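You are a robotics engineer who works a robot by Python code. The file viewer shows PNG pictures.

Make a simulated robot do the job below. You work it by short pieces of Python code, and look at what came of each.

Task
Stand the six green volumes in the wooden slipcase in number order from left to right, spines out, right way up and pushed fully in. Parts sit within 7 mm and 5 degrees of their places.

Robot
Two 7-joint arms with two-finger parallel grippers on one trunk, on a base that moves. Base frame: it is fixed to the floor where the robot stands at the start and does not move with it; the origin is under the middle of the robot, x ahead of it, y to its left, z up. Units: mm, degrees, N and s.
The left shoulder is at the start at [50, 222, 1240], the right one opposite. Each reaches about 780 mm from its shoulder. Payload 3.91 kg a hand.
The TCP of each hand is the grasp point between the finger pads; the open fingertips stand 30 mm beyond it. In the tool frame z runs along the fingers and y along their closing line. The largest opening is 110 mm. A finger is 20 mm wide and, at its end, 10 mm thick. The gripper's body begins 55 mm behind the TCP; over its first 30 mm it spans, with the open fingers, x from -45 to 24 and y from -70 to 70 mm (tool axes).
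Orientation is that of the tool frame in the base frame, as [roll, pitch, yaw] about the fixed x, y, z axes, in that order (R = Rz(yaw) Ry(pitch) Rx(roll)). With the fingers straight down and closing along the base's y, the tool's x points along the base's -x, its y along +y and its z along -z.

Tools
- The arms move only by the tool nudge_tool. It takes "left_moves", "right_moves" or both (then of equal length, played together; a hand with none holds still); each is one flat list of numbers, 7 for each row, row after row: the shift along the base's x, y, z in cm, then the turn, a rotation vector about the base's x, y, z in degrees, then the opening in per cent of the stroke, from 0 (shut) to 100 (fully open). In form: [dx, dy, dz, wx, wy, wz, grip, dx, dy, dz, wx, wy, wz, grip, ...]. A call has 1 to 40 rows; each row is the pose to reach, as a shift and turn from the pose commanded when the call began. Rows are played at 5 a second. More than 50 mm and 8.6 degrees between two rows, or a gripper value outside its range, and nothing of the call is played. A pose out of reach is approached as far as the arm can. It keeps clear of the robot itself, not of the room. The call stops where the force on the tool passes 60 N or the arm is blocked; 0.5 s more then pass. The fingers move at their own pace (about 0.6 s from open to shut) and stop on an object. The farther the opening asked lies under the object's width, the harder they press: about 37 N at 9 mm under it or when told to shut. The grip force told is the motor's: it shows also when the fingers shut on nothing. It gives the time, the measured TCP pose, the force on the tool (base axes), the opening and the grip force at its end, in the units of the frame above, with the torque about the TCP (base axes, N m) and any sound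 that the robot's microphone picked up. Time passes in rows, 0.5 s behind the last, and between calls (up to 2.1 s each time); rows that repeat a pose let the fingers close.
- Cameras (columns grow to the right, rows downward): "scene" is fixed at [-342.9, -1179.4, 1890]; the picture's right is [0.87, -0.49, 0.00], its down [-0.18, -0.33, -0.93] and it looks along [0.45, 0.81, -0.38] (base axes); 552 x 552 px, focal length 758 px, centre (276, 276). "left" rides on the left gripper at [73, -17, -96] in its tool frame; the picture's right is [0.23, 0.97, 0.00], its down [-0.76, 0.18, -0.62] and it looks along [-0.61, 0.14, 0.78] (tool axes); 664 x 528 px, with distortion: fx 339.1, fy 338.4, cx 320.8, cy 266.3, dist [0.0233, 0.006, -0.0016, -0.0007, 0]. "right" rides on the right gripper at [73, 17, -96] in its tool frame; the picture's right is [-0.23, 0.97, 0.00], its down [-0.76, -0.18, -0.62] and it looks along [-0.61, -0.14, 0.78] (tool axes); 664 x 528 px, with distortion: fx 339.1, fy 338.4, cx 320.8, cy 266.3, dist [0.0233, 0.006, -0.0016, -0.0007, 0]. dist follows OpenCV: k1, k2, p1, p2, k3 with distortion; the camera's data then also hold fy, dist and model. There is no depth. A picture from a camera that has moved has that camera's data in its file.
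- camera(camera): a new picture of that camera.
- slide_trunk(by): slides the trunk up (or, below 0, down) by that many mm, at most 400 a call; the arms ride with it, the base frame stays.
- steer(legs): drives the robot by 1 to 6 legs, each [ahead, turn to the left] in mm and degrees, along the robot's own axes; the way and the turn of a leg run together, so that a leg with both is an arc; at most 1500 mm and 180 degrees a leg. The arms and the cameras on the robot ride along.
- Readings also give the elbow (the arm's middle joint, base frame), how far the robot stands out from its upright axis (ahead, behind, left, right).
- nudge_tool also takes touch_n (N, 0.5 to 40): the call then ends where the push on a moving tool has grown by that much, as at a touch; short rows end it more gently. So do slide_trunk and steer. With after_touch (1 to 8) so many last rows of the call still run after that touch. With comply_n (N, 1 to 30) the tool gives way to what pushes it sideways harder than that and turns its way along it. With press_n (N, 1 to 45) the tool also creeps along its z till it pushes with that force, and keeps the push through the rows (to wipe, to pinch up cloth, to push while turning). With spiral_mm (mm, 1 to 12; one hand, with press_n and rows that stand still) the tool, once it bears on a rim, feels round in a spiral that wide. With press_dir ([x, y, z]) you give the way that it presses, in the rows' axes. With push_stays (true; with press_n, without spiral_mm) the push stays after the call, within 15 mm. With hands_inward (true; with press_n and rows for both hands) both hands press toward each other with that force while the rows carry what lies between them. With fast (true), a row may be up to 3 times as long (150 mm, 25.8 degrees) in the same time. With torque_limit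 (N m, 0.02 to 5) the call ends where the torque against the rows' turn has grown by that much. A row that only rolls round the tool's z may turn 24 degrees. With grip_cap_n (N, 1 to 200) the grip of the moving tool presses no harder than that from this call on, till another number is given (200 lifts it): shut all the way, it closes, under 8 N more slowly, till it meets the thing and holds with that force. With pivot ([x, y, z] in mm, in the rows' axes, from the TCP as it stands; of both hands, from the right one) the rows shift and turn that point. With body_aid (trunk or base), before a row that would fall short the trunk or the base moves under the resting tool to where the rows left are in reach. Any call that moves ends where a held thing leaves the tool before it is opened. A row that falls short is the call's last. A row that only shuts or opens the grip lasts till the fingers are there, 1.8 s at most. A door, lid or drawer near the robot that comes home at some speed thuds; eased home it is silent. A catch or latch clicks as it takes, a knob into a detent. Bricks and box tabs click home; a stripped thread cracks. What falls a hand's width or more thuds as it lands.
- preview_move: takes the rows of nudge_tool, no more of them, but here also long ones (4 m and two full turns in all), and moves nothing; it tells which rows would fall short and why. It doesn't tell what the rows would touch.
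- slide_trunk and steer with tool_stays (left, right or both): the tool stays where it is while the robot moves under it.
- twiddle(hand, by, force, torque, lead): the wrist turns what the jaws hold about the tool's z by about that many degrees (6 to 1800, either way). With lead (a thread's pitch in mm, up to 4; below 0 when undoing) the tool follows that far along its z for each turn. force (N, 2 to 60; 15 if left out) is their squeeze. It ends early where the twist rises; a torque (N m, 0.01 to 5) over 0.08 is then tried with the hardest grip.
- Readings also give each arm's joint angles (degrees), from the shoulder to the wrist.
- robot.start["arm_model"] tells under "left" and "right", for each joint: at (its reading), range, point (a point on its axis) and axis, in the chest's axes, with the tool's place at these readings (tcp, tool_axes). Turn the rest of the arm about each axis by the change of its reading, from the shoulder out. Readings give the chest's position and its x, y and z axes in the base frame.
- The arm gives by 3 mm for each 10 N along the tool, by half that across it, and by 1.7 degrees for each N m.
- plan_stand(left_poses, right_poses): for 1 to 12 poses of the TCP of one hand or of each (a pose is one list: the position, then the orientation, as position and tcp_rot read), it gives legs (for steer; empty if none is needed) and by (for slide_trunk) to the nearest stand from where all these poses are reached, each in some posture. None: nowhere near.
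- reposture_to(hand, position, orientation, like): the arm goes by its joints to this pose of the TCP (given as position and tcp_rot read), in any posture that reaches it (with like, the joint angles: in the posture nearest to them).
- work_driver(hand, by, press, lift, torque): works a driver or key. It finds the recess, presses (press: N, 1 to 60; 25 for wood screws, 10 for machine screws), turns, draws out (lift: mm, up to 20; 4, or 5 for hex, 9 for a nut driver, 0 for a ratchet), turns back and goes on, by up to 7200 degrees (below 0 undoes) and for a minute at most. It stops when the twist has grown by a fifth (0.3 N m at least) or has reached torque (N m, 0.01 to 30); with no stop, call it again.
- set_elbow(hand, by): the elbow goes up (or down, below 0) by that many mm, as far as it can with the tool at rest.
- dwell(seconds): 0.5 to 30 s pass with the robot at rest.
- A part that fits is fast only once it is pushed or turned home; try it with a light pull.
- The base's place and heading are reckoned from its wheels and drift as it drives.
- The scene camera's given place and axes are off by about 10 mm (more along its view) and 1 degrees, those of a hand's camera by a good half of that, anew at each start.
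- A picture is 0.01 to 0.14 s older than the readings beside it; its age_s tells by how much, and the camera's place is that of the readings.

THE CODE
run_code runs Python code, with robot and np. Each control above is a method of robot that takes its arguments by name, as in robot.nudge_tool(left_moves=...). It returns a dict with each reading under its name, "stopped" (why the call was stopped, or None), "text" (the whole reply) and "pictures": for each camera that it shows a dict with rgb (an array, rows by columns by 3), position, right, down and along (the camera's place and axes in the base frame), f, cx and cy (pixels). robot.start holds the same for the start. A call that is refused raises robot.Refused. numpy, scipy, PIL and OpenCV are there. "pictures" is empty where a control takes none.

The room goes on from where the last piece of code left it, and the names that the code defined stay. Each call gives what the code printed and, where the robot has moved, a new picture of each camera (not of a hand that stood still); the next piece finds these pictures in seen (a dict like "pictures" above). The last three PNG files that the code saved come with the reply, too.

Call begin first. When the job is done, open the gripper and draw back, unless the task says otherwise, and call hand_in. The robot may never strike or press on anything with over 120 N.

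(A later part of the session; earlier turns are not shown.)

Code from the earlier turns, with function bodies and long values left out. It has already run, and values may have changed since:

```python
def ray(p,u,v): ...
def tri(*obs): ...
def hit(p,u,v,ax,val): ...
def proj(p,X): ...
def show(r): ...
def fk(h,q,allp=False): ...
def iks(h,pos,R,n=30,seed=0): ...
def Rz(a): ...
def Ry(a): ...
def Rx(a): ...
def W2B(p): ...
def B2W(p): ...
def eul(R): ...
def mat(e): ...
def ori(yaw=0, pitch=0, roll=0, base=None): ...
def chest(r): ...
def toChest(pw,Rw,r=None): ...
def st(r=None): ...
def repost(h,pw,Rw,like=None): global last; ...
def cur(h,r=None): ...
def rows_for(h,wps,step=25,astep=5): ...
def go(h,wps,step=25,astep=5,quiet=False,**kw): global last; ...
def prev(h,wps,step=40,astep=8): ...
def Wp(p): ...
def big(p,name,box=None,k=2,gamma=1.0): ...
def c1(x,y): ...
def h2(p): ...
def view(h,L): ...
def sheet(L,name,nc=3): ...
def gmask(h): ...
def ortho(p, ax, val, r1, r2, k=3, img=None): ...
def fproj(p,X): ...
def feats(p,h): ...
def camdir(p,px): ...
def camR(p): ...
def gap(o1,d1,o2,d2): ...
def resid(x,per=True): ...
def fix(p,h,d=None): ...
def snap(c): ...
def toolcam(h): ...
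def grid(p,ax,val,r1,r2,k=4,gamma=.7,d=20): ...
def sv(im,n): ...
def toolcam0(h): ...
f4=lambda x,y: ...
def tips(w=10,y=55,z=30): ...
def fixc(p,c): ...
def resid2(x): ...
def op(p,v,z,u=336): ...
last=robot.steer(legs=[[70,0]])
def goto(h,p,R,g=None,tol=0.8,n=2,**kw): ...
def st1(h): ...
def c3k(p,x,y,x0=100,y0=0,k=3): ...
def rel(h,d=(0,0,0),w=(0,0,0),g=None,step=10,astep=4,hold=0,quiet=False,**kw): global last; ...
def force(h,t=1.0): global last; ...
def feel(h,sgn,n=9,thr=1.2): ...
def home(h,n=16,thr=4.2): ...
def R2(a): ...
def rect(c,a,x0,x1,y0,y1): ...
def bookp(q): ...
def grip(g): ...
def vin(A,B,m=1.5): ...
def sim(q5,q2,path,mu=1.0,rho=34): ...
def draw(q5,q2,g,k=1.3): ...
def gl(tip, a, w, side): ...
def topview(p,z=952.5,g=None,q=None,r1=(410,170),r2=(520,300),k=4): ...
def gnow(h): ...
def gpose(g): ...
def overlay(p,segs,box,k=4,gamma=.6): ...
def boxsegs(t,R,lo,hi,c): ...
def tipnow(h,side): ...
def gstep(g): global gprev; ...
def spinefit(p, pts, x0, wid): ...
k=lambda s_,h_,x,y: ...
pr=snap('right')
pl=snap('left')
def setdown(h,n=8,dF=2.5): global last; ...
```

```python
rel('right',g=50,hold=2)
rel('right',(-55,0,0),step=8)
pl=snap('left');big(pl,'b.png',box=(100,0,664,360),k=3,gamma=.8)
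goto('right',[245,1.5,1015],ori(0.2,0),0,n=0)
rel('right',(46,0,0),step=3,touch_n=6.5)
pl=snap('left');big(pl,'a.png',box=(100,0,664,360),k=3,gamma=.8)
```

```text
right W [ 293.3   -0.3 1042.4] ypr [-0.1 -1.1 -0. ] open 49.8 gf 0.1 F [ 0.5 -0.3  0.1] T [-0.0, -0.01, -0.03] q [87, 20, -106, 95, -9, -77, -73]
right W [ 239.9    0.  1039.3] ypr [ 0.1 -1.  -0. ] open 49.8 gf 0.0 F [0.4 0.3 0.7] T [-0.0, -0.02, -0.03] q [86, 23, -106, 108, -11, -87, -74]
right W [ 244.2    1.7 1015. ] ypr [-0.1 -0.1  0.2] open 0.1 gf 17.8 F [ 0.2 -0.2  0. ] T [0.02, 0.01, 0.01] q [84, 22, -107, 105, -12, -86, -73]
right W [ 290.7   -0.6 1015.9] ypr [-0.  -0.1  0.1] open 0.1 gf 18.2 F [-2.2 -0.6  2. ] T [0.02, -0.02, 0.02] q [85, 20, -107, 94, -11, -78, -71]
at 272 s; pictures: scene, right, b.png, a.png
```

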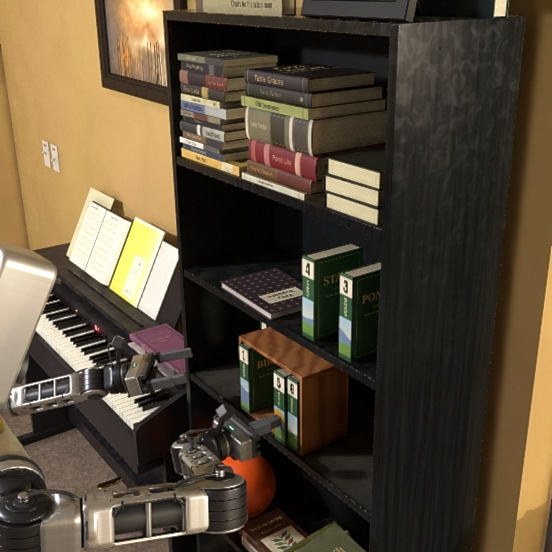

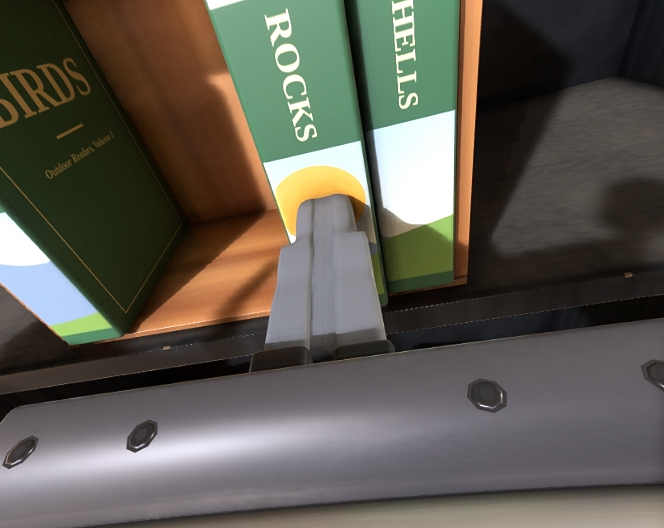

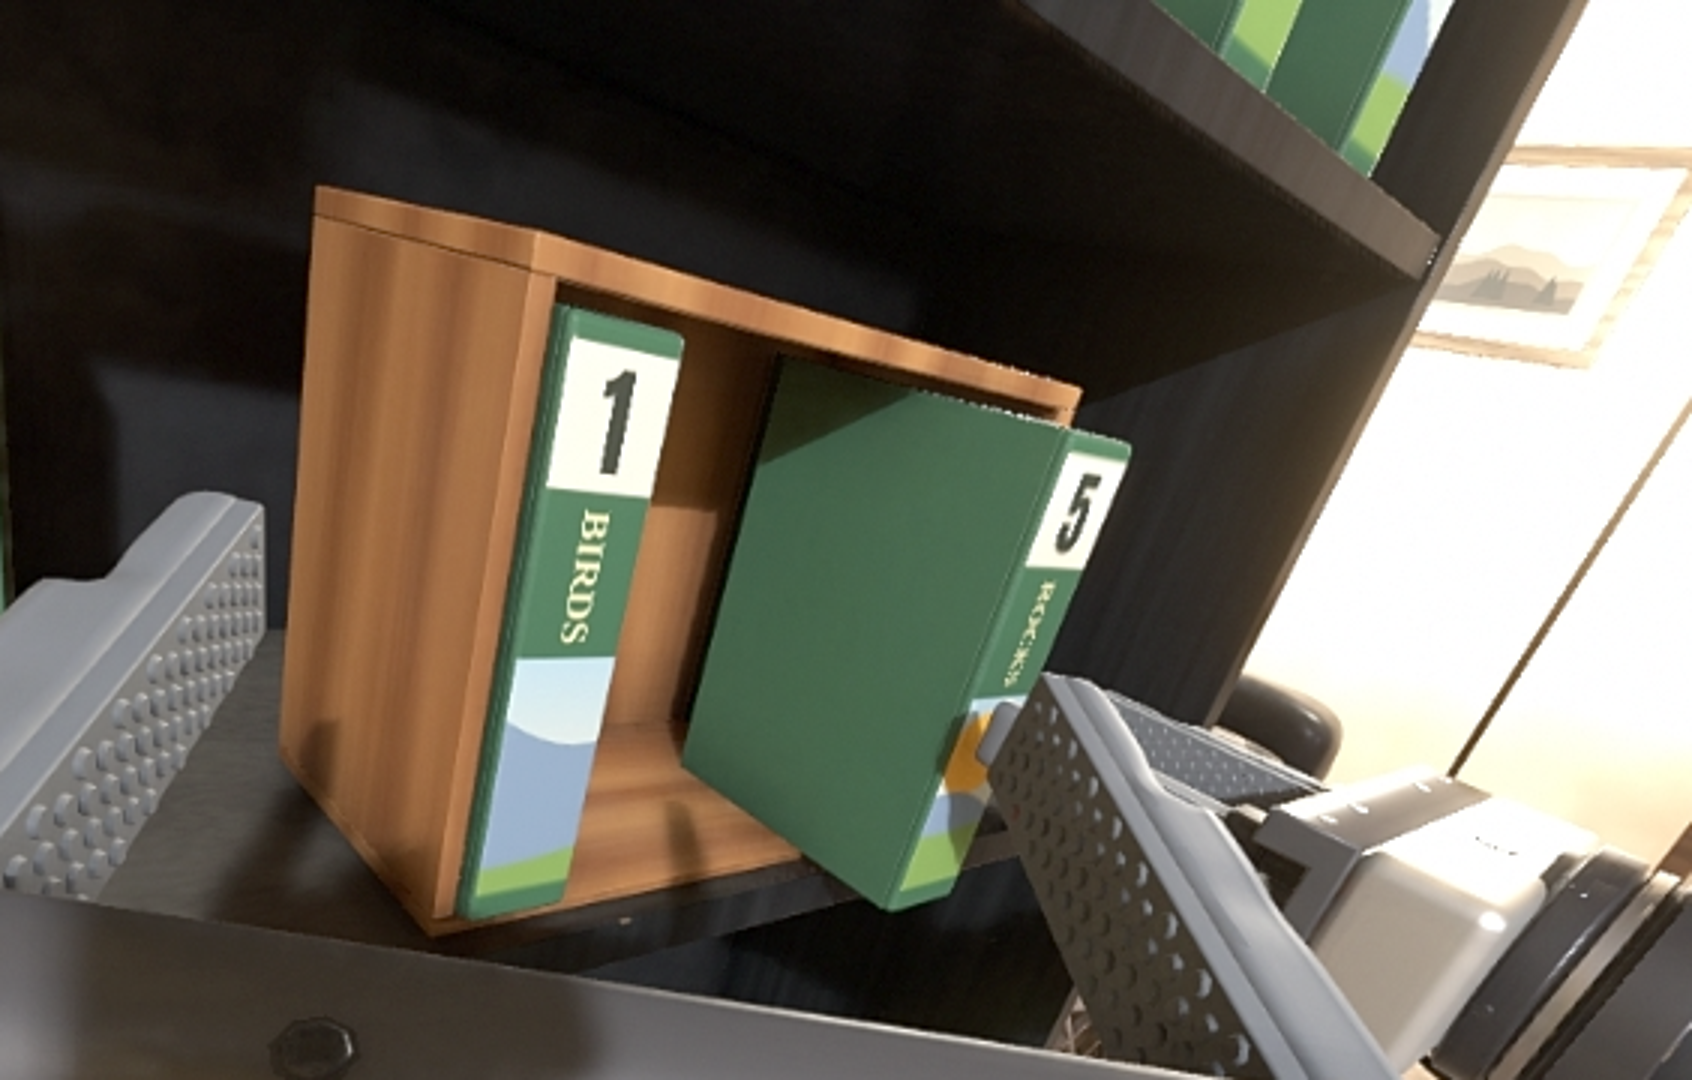

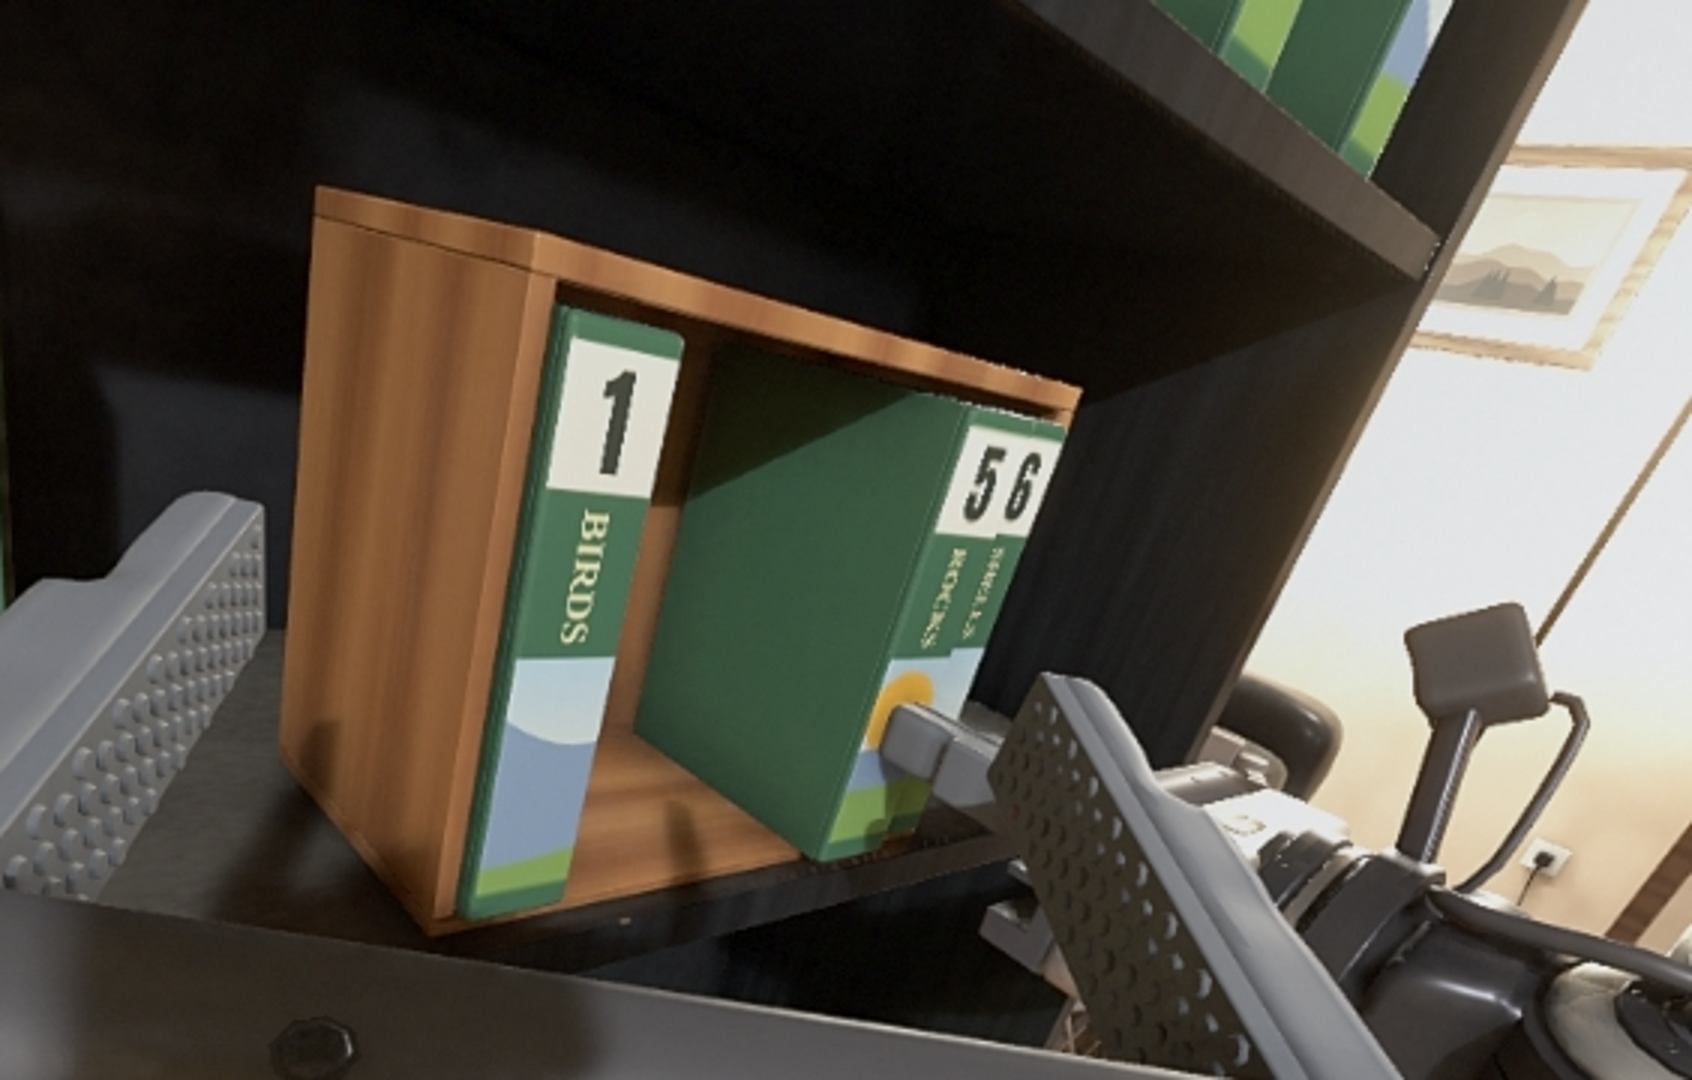

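```python
rel('right',(4,0,0),step=1,hold=2)
print(home('right',9,thr=5.2))
rel('right',(-60,0,0),step=15,quiet=True)
goto('right',[170,-60,1100],ori(10,-5),110,n=0)
goto('left',[260,330,1100],ori(-5,-5),80,n=0,astep=3)
D1=snap('left');big(D1,'a.png',box=(100,0,564,360),k=3,gamma=.55)
goto('left',[270,240,1100],ori(0,-5),80,n=0,astep=3)
D2=snap('left');big(D2,'b.png',box=(100,0,564,360),k=3,gamma=.55)
```

```text
right W [ 292.9    0.5 1015.7] ypr [0. 0. 0.] open 0.1 gf 18.3 F [-2.2  0.3  0.4] T [0.01, -0.01, 0.03] q [85, 19, -107, 94, -11, -77, -71]
[ 293.4    0.7 1015.2] [-2.1 -0.3  1.4]
[ 295.3    1.4 1014.6] [-2.2 -0.6  0.5]
[ 294.9    1.5 1014.9] [-0.5 -0.6 -0.8]
[ 296.5    0.7 1015.2] [0.2 0.6 0. ]
[ 297.9    1.8 1015.9] [-1.7 -0.4  0.7]
[ 297.9    2.  1015.9] [-6.3 -2.   0.2]
True
right W [ 171.2  -61.1 1099.9] ypr [10.1 -5.1  0. ] open 109.5 gf 0.0 F [-0.2  0.1  0.3] T [-0.02, -0.01, 0.01] q [93, 44, -108, 132, -17, -81, -76]
left W [ 260.1  331.3 1103.1] ypr [-4.5 -5.   0.1] open 80.0 gf 0.1 F [ 0.1  0.5 -0.1] T [0.02, -0.0, -0.02] q [26, 42, -14, 114, 6, -36, -141]
left W [ 271.2  239.1 1098.3] ypr [-0.2 -5.   0.2] open 80.0 gf 0.0 F [-0.7 -0.4 -0.3] T [0.01, 0.01, 0.0] q [31, 22, -23, 113, -14, -48, -141]
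at 287 s; pictures: scene, right, left, a.png, b.png
```

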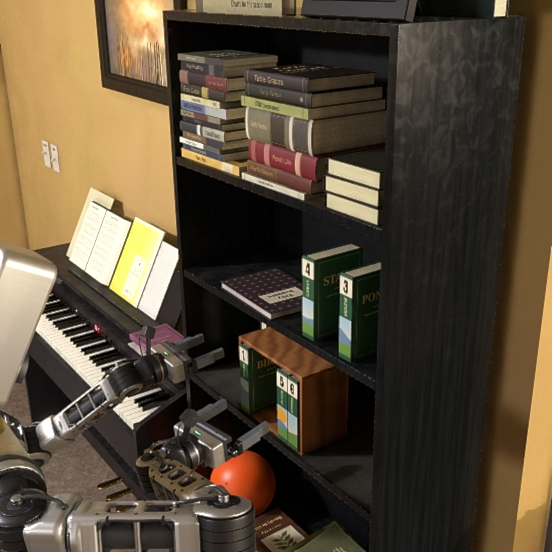

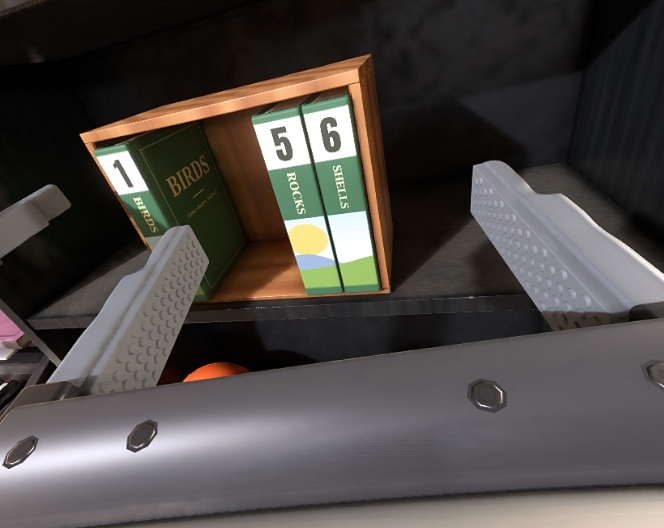

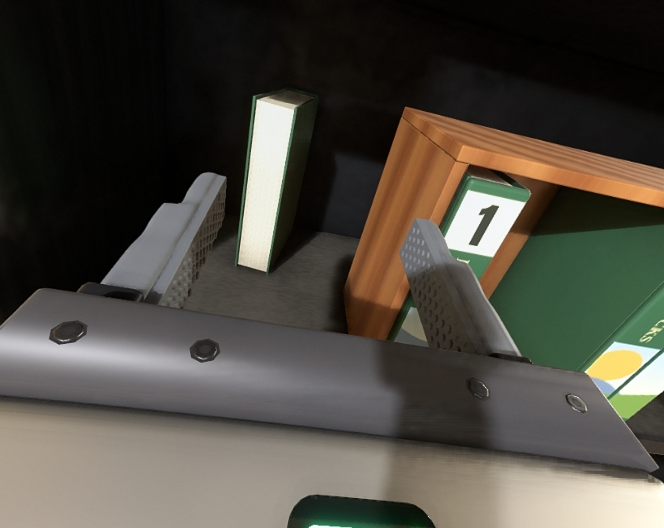

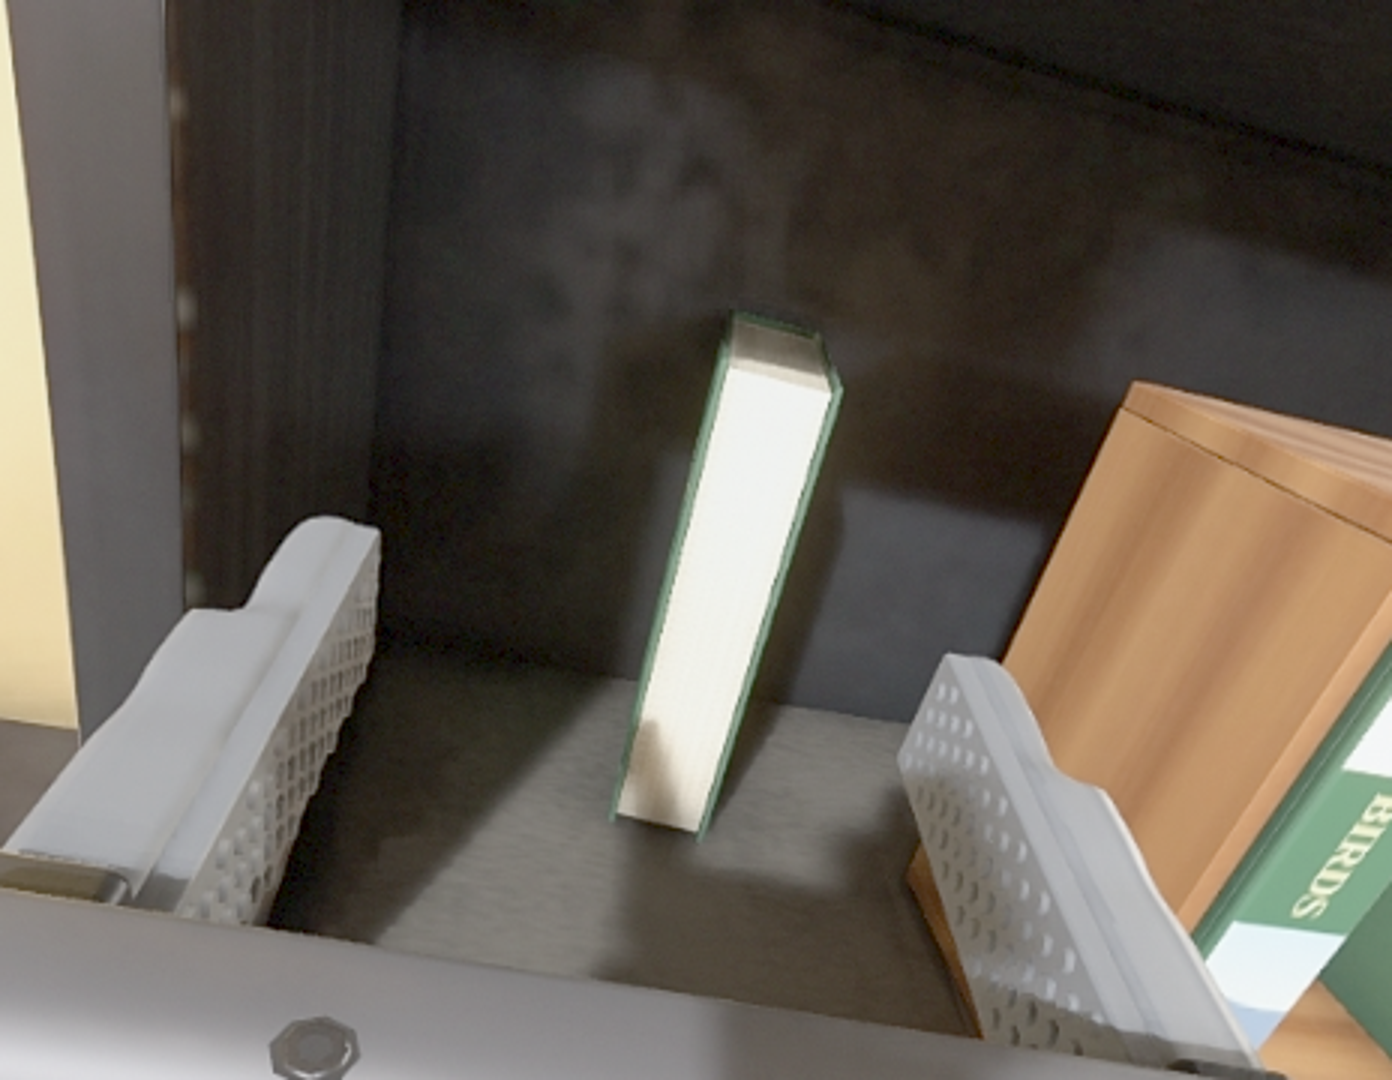

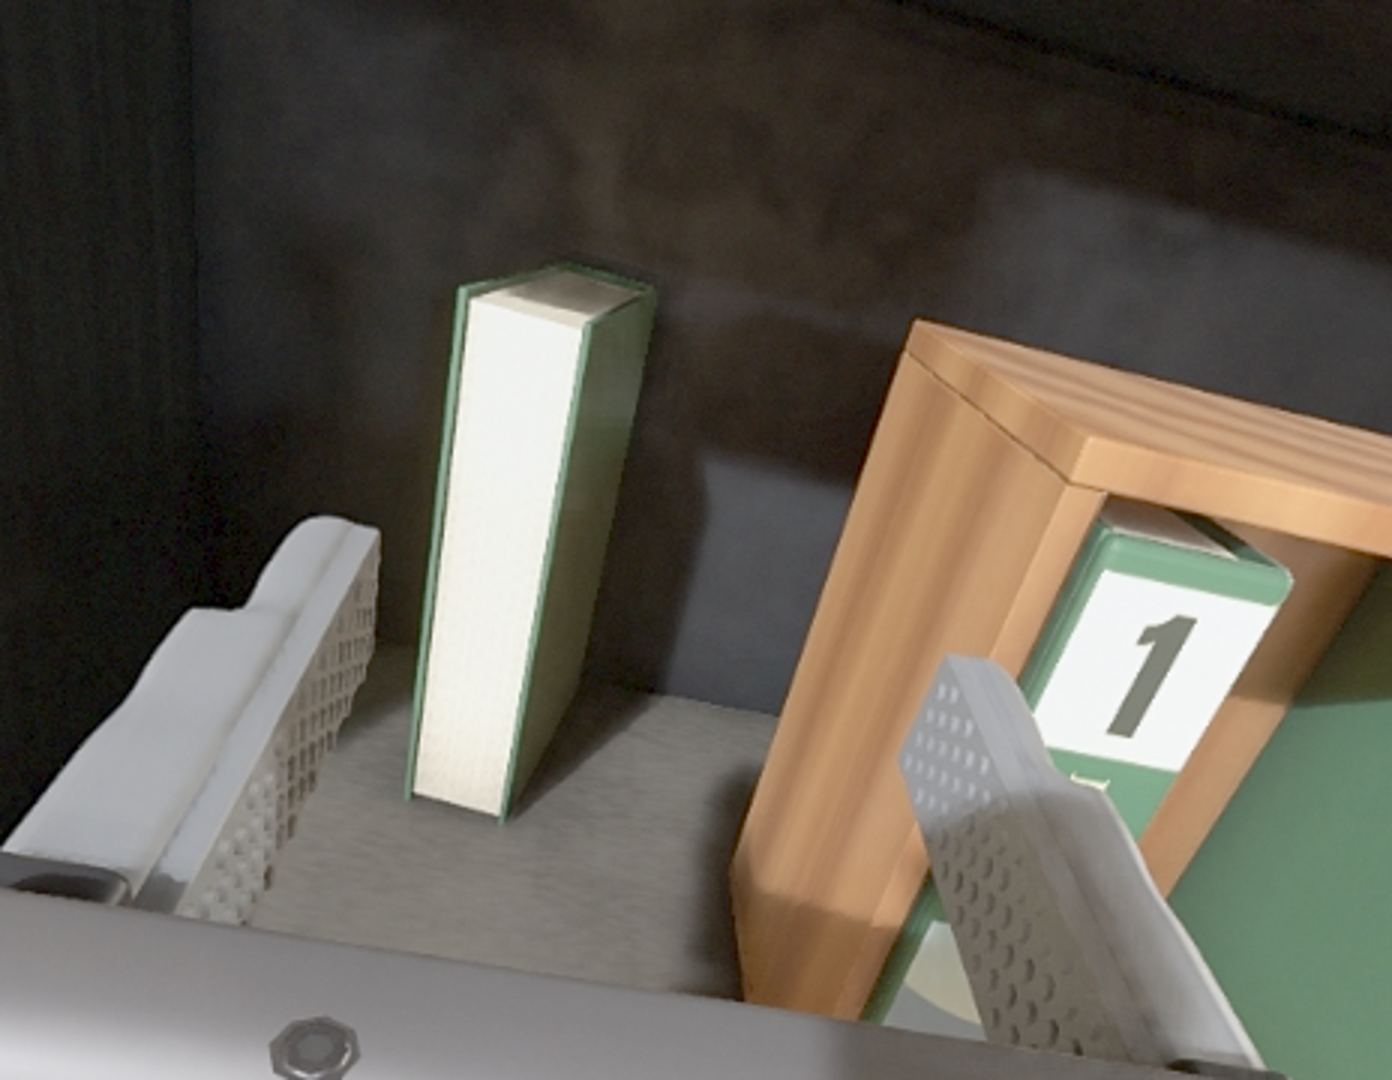

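```python
a=lambda x,y:c3k(D1,x,y);b=lambda x,y:c3k(D2,x,y)
TLf=tri(a(722,348),b(457,287));TRf=tri(a(843,385),b(592,320));BLf=tri(a(609,822),b(405,800));BRf=tri(a(703,842),b(506,825))
TLb=tri(a(733,310),b(567,262));TRb=tri(a(822,333),b(657,287))
for v in(TLf,TRf,BLf,BRf,TLb,TRb): print(v)
print(hit(*a(609,822),2,952),hit(*a(703,842),2,952),hit(*b(405,800),2,952),hit(*b(506,825),2,952))
last=robot.set_elbow(hand='left',by=110);st()
goto('left',[400,288,1036],ori(-9,0),66,n=1,step=12)
D3=snap('left');big(D3,'a.png',box=(100,0,564,360),k=3,gamma=.55)
sv(topview(D3,z=952,g=gnow('left'),r1=(400,170),r2=(620,380)),'b.png')
```

```text
(array([ 475. ,  295.4, 1117.9]), [2.0, 2.0])
(array([ 469.2,  258.8, 1117.9]), [0.8, 0.8])
(array([474.5, 294. , 949. ]), [0.4, 0.4])
(array([469.2, 257.6, 949.4]), [0.3, 0.3])
(array([ 593.2,  272.1, 1116.3]), [0.7, 0.7])
(array([ 579. ,  238.7, 1117.6]), [0.8, 0.8])
[470.8 294.8 952. ] [465.9 258.7 952. ] [469.4 293.4 952. ] [465.  257.6 952. ]
left W [ 270.8  239.3 1098.5] ypr [-0.  -4.9  0.1] open 80.0 gf 0.1 F [-0.1 -0.2 -0.1] T [0.0, 0.0, 0.0] q [53, 45, -56, 113, -18, -57, -105] el [ -83.  467. 1015.]
right W [ 171.4  -61.1 1099.9] ypr [ 9.9 -5.2  0. ] open 109.5 gf 0.1 F [ 0.4 -0.2 -0.1] T [-0.01, -0.05, 0.01] q [96, 44, -110, 132, -16, -81, -74] el [ -39. -371. 1155.]
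left W [ 399.  287. 1036.] ypr [-8.9 -0.1  0.2] open 66.2 gf 0.2 F [ 0.3 -0.5 -0.1] T [-0.02, 0.01, 0.01] q [59, 38, -58, 73, -15, -19, -102]
at 292 s; pictures: scene, left, a.png, b.png
```

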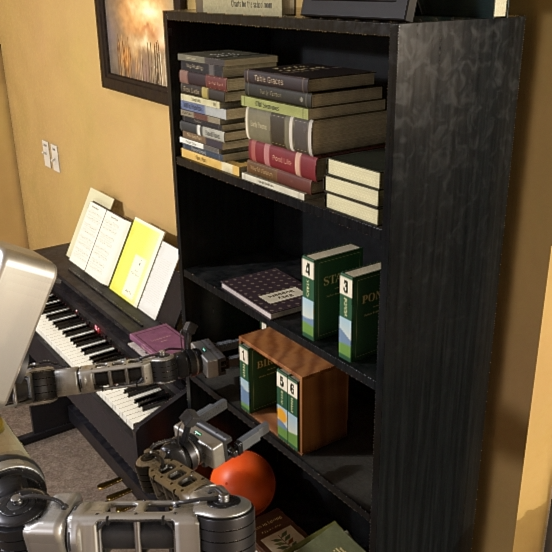

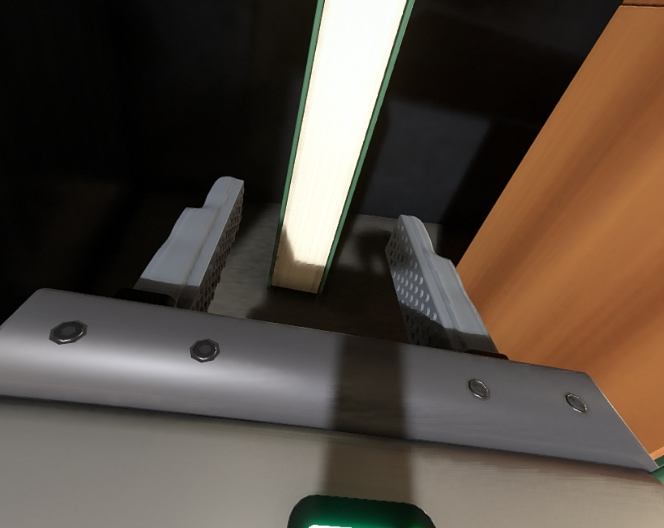

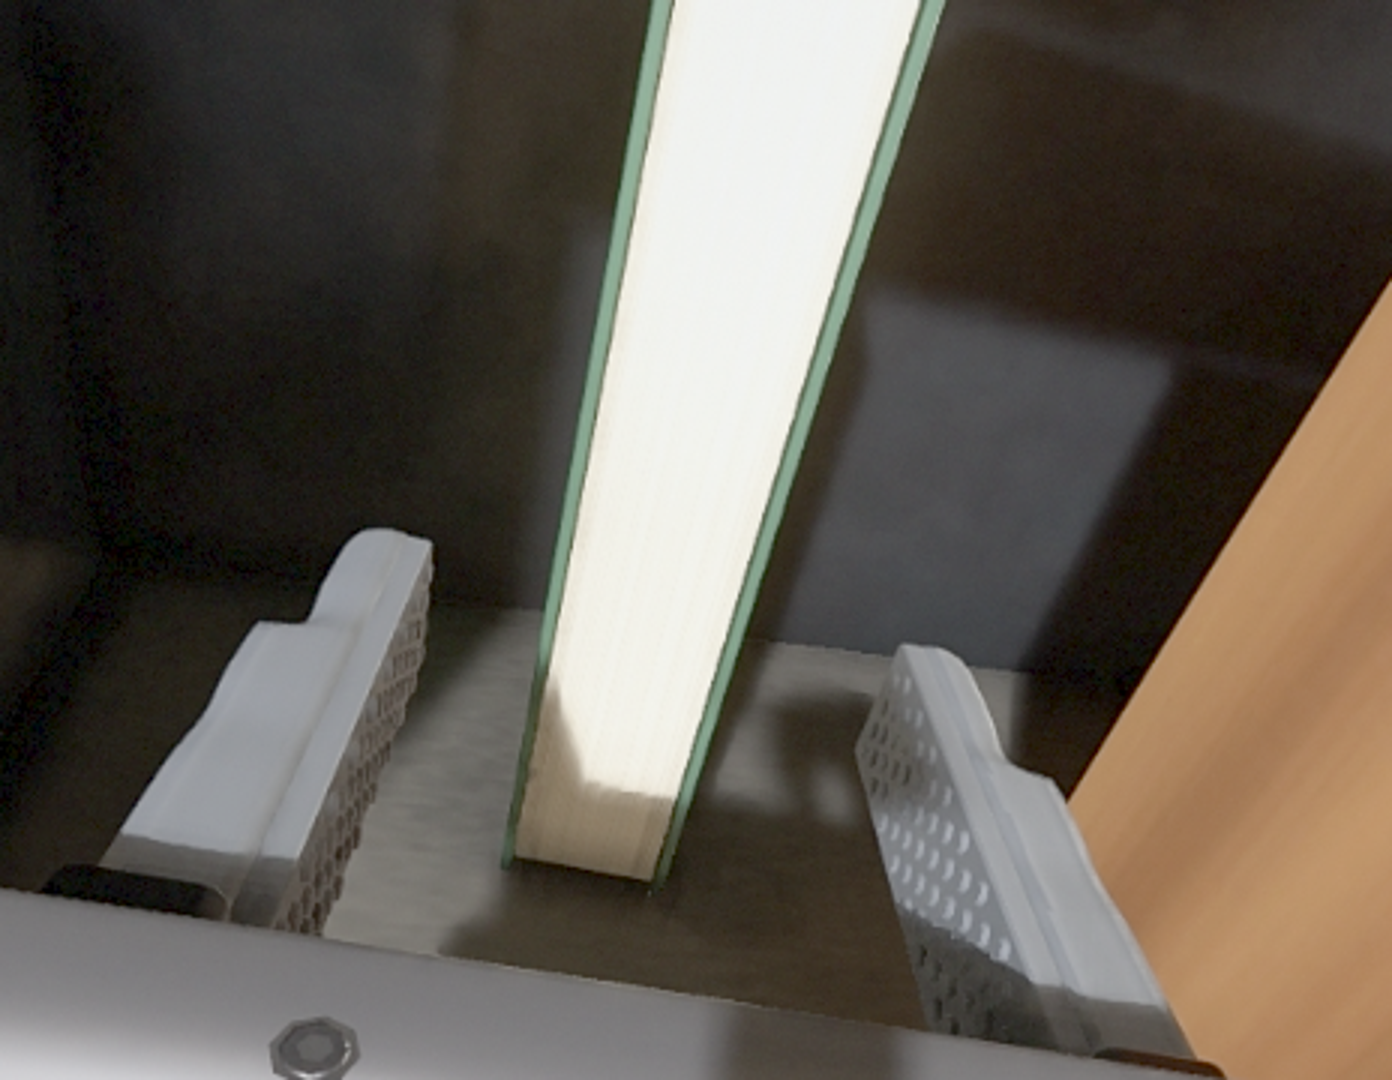

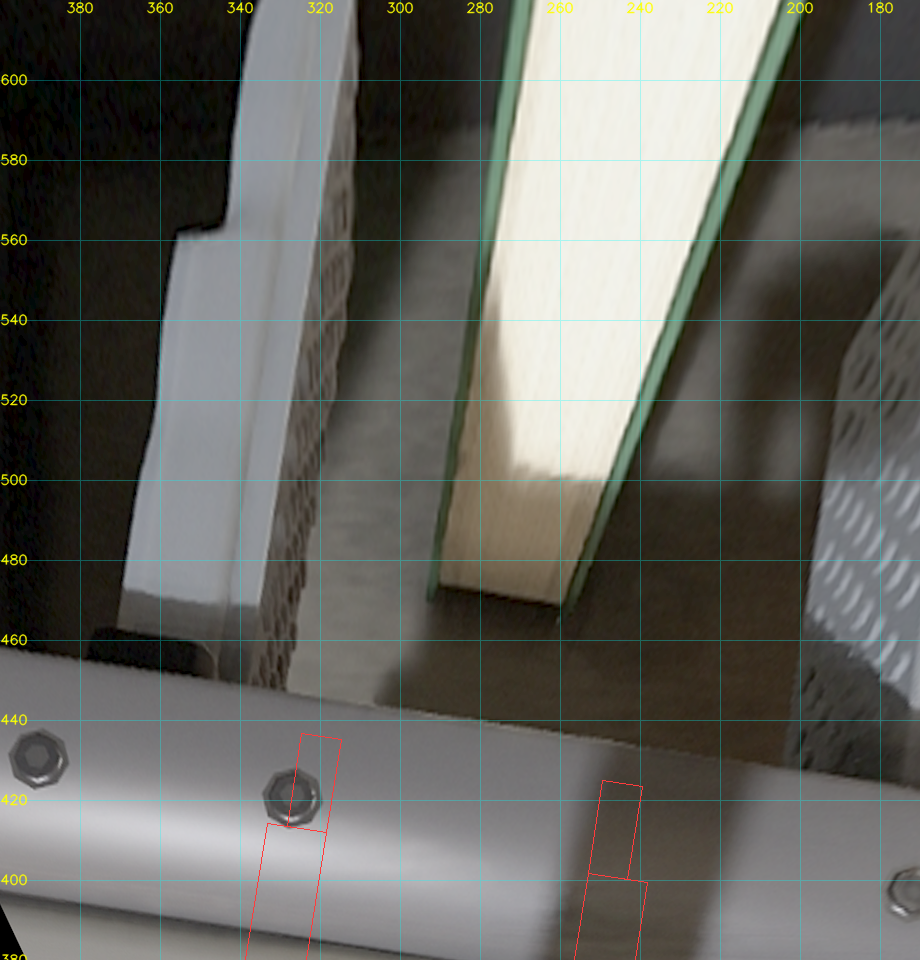

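```python
t,R=cur('left')
prev('left',[([479.3,273.6,1036],ori(-10,0))])
rel('left',np.array([479.3,273.6,1036])-t,w=(0,0,-1),step=5,touch_n=4)
if not last['stopped']:
    rel('left',g=0,hold=3,grip_cap_n=7)
    rel('left',g=0,hold=3,grip_cap_n=200)
    G2=cur('left')
    rel('left',(-3,0,10),step=3,hold=2)
```

```text
every row is in reach
left W [ 478.   275.  1034.9] ypr [-9.8  0.   0. ] open 66.2 gf 0.1 F [ 0.3 -0.1  1. ] T [-0.02, -0.02, 0.03] q [68, 18, -51, 36, -24, 0, -104]
left W [ 476.8  274.  1035.4] ypr [-9.9 -0.2  0.1] open 37.1 gf 7.7 F [ 0.2 -0.2  0.2] T [0.02, 0.02, -0.02] q [68, 18, -51, 36, -24, 0, -104]
left W [ 476.9  274.1 1035.4] ypr [-10.2  -0.1   0.1] open 37.0 gf 36.5 F [-0.3  0.3  1.7] T [0.02, -0.38, 0.15] q [68, 18, -51, 36, -24, 0, -104]
left W [ 475.8  275.4 1045.1] ypr [-9.9 -0.3  0.1] open 37.0 gf 36.2 F [-1.1  0.4 -5.5] T [0.02, 0.21, -0.01] q [70, 20, -56, 39, -21, -2, -101]
at 302 s; pictures: scene, left
```

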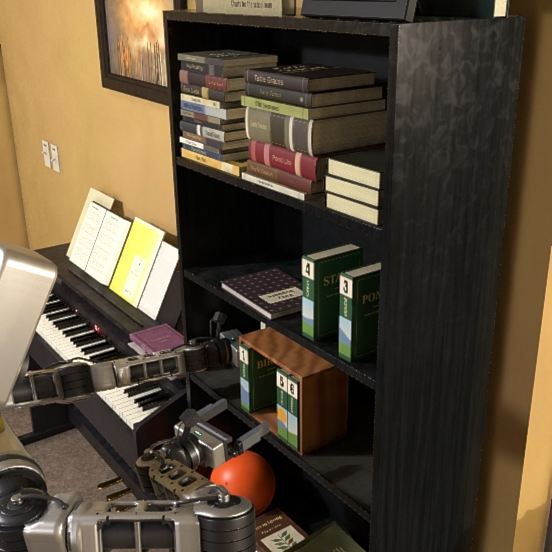

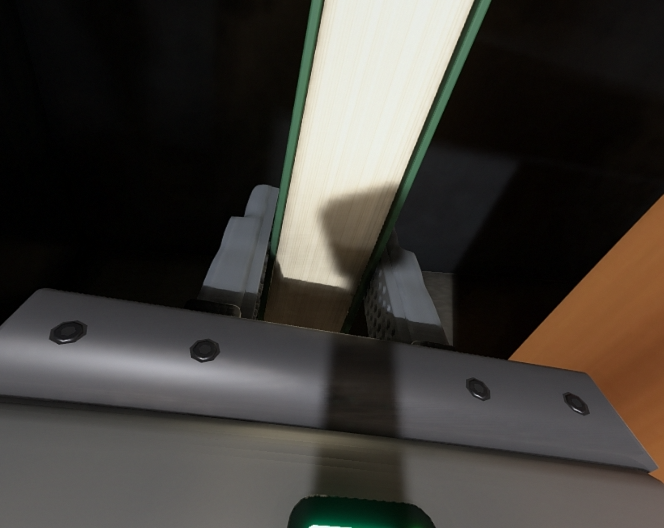

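```python
rel('left',(-120,8,3),step=6,touch_n=5)
if not last['stopped']:
    rel('left',(-170,0,10),step=12)
    goto('right',[110,-130,1070],ori(90,0),110,n=0,step=20,astep=3)
    go('left',[([130,250,1068],ori(-40,-0.2))],step=15,astep=2.5,quiet=True);st1('left')
    go('left',[([110,128,1068],ori(-90,-0.2))],step=12,astep=2.5,quiet=True);st1('left')
    goto('right',[108,-42,1070],ori(90,0),70,n=1,step=12)
    pr=snap('right');big(pr,'b.png',box=(180,0,480,360),k=4,gamma=.9)
```

```text
left W [ 355.1  282.2 1047.3] ypr [-9.9 -0.2  0.1] open 37.0 gf 36.7 F [ 0.1  0.9 -4.3] T [0.06, 0.27, 0.03] q [58, 46, -61, 88, -14, -26, -99]
left W [ 185.7  284.7 1058.6] ypr [-10.1  -0.2   0. ] open 37.0 gf 36.2 F [-0.1 -0.2 -6.2] T [0.04, 0.23, -0.03] q [42, 71, -56, 130, -19, -44, -90]
right W [ 108.4 -128.8 1072.1] ypr [90.2  0.1  0.2] open 109.5 gf 0.1 F [-0.1 -0.1 -0.2] T [0.01, -0.02, 0.0] q [108, 66, -126, 100, -164, -61, 67]
left W [ 128.5  249.5 1066.2] ypr [-39.9  -0.4   0.2] open 37.0 gf 36.2 F [ 0.2  0.9 -5.2] T [0.16, 0.18, 0.01] q [16, 81, -29, 130, -64, -6, -40]
left W [ 111.1  127.2 1070.5] ypr [-90.1  -0.1  -0.3] open 37.0 gf 36.7 F [-0.2 -0.8 -5.7] T [0.27, 0.03, 0.01] q [34, 38, -25, 105, -54, 62, -59]
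right W [ 105.6  -43.5 1070. ] ypr [89.5  0.   0. ] open 69.5 gf 0.1 F [-0.2  0.3  0.3] T [-0.0, -0.03, 0.01] q [103, 57, -120, 107, -157, -46, 61]
at 328 s; pictures: scene, right, left, b.png
```

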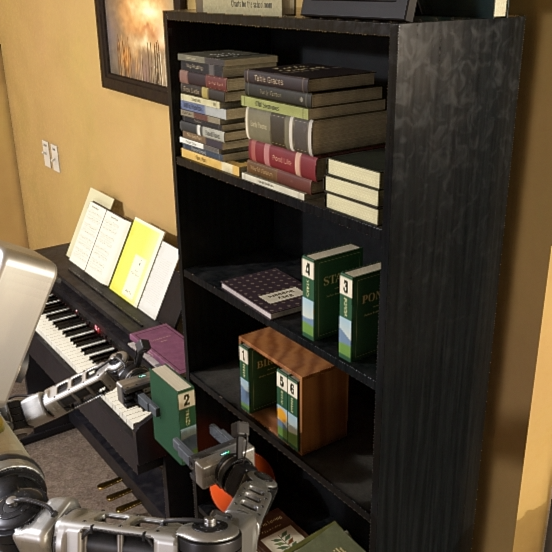

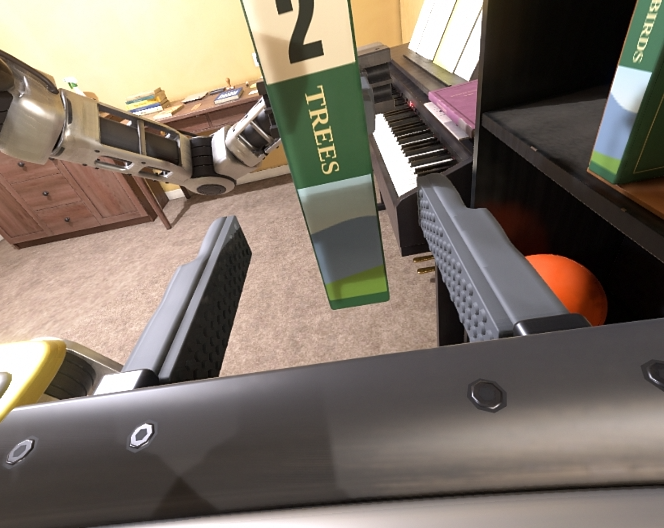

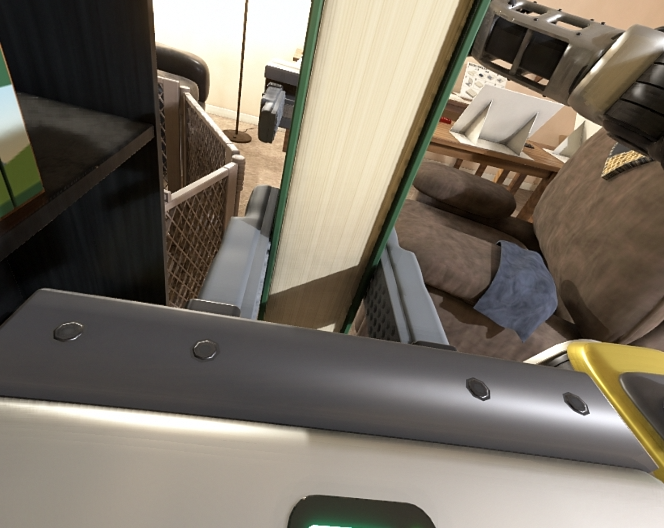

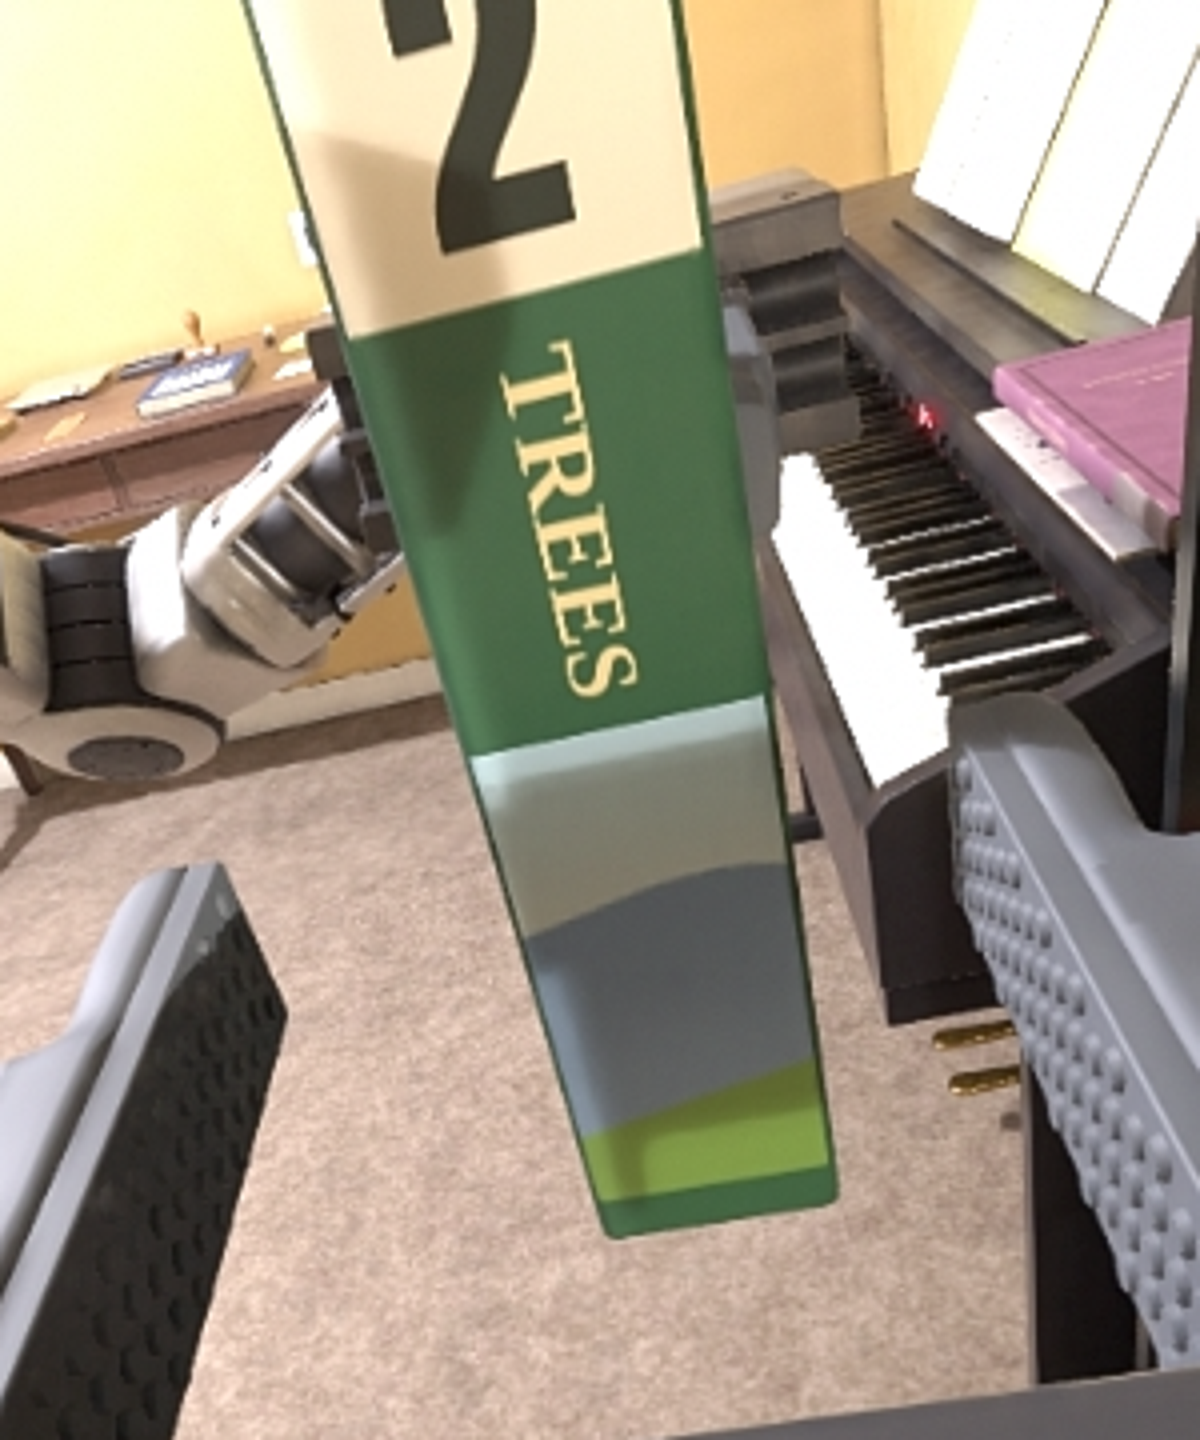

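```python
x,e=spinefit(pr,[k(1,126.3,351,339),k(-1,126.3,701,247),k(1,82.3,472,758),k(-1,82.3,763,694),k(1,7.7,599,1201),k(-1,7.7,829,1163)],[108,20,985,90],35.4);print(x,e)
t,R=cur('right')
tgt=x[:3]+ori(x[3],x[4],x[5],np.eye(3))@[4,0,85];print(tgt,tgt-t)
prev('right',[(tgt,ori(90,0)),([130,40,1060],ori(45,0)),([195,108,1047],ori(0,0)),([295,108,1047],ori(0,0))])
```

```text
[108.7  17.1 987.5  90.    0.6   0.2] 1.2790667879160083
[ 109.    21.9 1072.5] [ 3.4 65.4  2.5]
right hand would fall short: row 15, 16, 17 (row 15: the arm would meet the other arm; short by 24.0 mm and 0.0 degrees; the last pose is in reach with the trunk moved by 50.0 mm; with body_aid the robot looks for a place from which the rows are in reach)
at 328 s; pictures: scene
```

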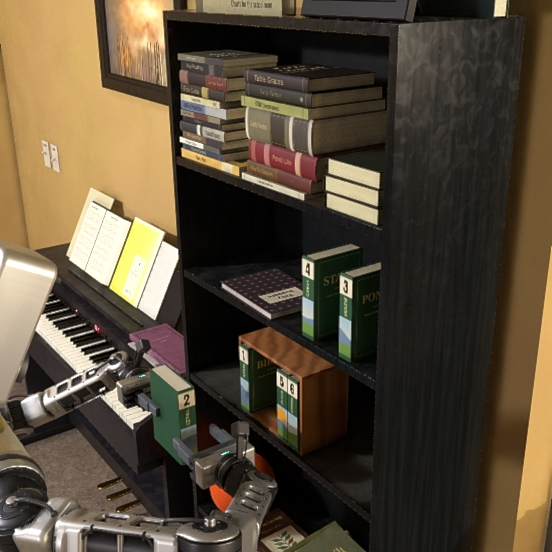

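```python
rel('right',tgt-t,w=(0,0,.3),step=5,touch_n=4)
assert not last['stopped']
rel('right',g=0,hold=3,grip_cap_n=8);st1('left')
rel('right',g=0,hold=4,grip_cap_n=200)
assert last['right_grasp_force']>30 and 34<last['right_opening']<39
rel('left',g=65,hold=2);st1('right')
rel('left',(0,70,5),step=10);st1('right')
go('left',[([110,280,1070],ori(-70,0),110),([170,370,1080],ori(-38,-12),110)],step=20,astep=4,quiet=True);st1('left')
prev('right',[([130,40,1060],ori(45,0)),([195,108,1047],ori(0,0)),([295,108,1047],ori(0,0))])
```

```text
right W [ 107.5   20.7 1072.2] ypr [89.7  0.   0. ] open 69.5 gf 0.0 F [-0.6  0.4 -0.1] T [-0.03, 0.01, -0.02] q [102, 47, -119, 107, -148, -38, 54]
right W [ 107.7   20.5 1071.8] ypr [89.7  0.   0. ] open 36.9 gf 7.3 F [ 1.6 -0.4 -0.1] T [-0.09, 0.11, -0.05] q [102, 47, -118, 107, -148, -38, 54]
left W [ 109.1  127.2 1071.1] ypr [-90.3   0.    0. ] open 37.0 gf 36.5 F [-0.9 -0.2 -4.7] T [0.33, -0.12, -0.13] q [34, 38, -25, 105, -54, 62, -59]
right W [ 109.3   21.  1072.1] ypr [89.6  0.1  0.1] open 36.7 gf 36.5 F [1.1 0.3 0. ] T [-0.09, 0.04, 0.0] q [102, 47, -119, 107, -148, -38, 54]
left W [ 110.1  127.3 1070.9] ypr [-90.2  -0.2  -0.2] open 64.8 gf 0.0 F [-0.3 -0.6 -0.3] T [0.04, -0.01, 0.0] q [34, 38, -25, 105, -54, 62, -59]
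right W [ 108.6   21.9 1071. ] ypr [89.7  0.5  0. ] open 36.7 gf 36.2 F [0.4 0.2 0.2] T [-0.26, 0.01, -0.02] q [102, 47, -119, 107, -148, -38, 54]
left W [ 109.8  197.9 1075.3] ypr [-90.2  -0.2  -0.2] open 64.8 gf 0.1 F [-0.5 -0.3 -0.6] T [-0.0, -0.01, 0.0] q [30, 45, -17, 101, -46, 70, -64]
right W [ 108.7   21.9 1071. ] ypr [89.6  0.5  0. ] open 36.7 gf 36.9 F [-1.   1.1  0.2] T [-0.27, -0.0, -0.02] q [102, 47, -119, 107, -148, -38, 54]
left W [ 170.5  369.9 1078.8] ypr [-38.  -12.    0.3] open 110.1 gf 0.1 F [-0.6 -0.5  0.1] T [0.0, 0.01, -0.01] q [1, 48, 14, 107, -51, 34, -69]
every row is in reach
at 342 s; pictures: scene, right, left
```

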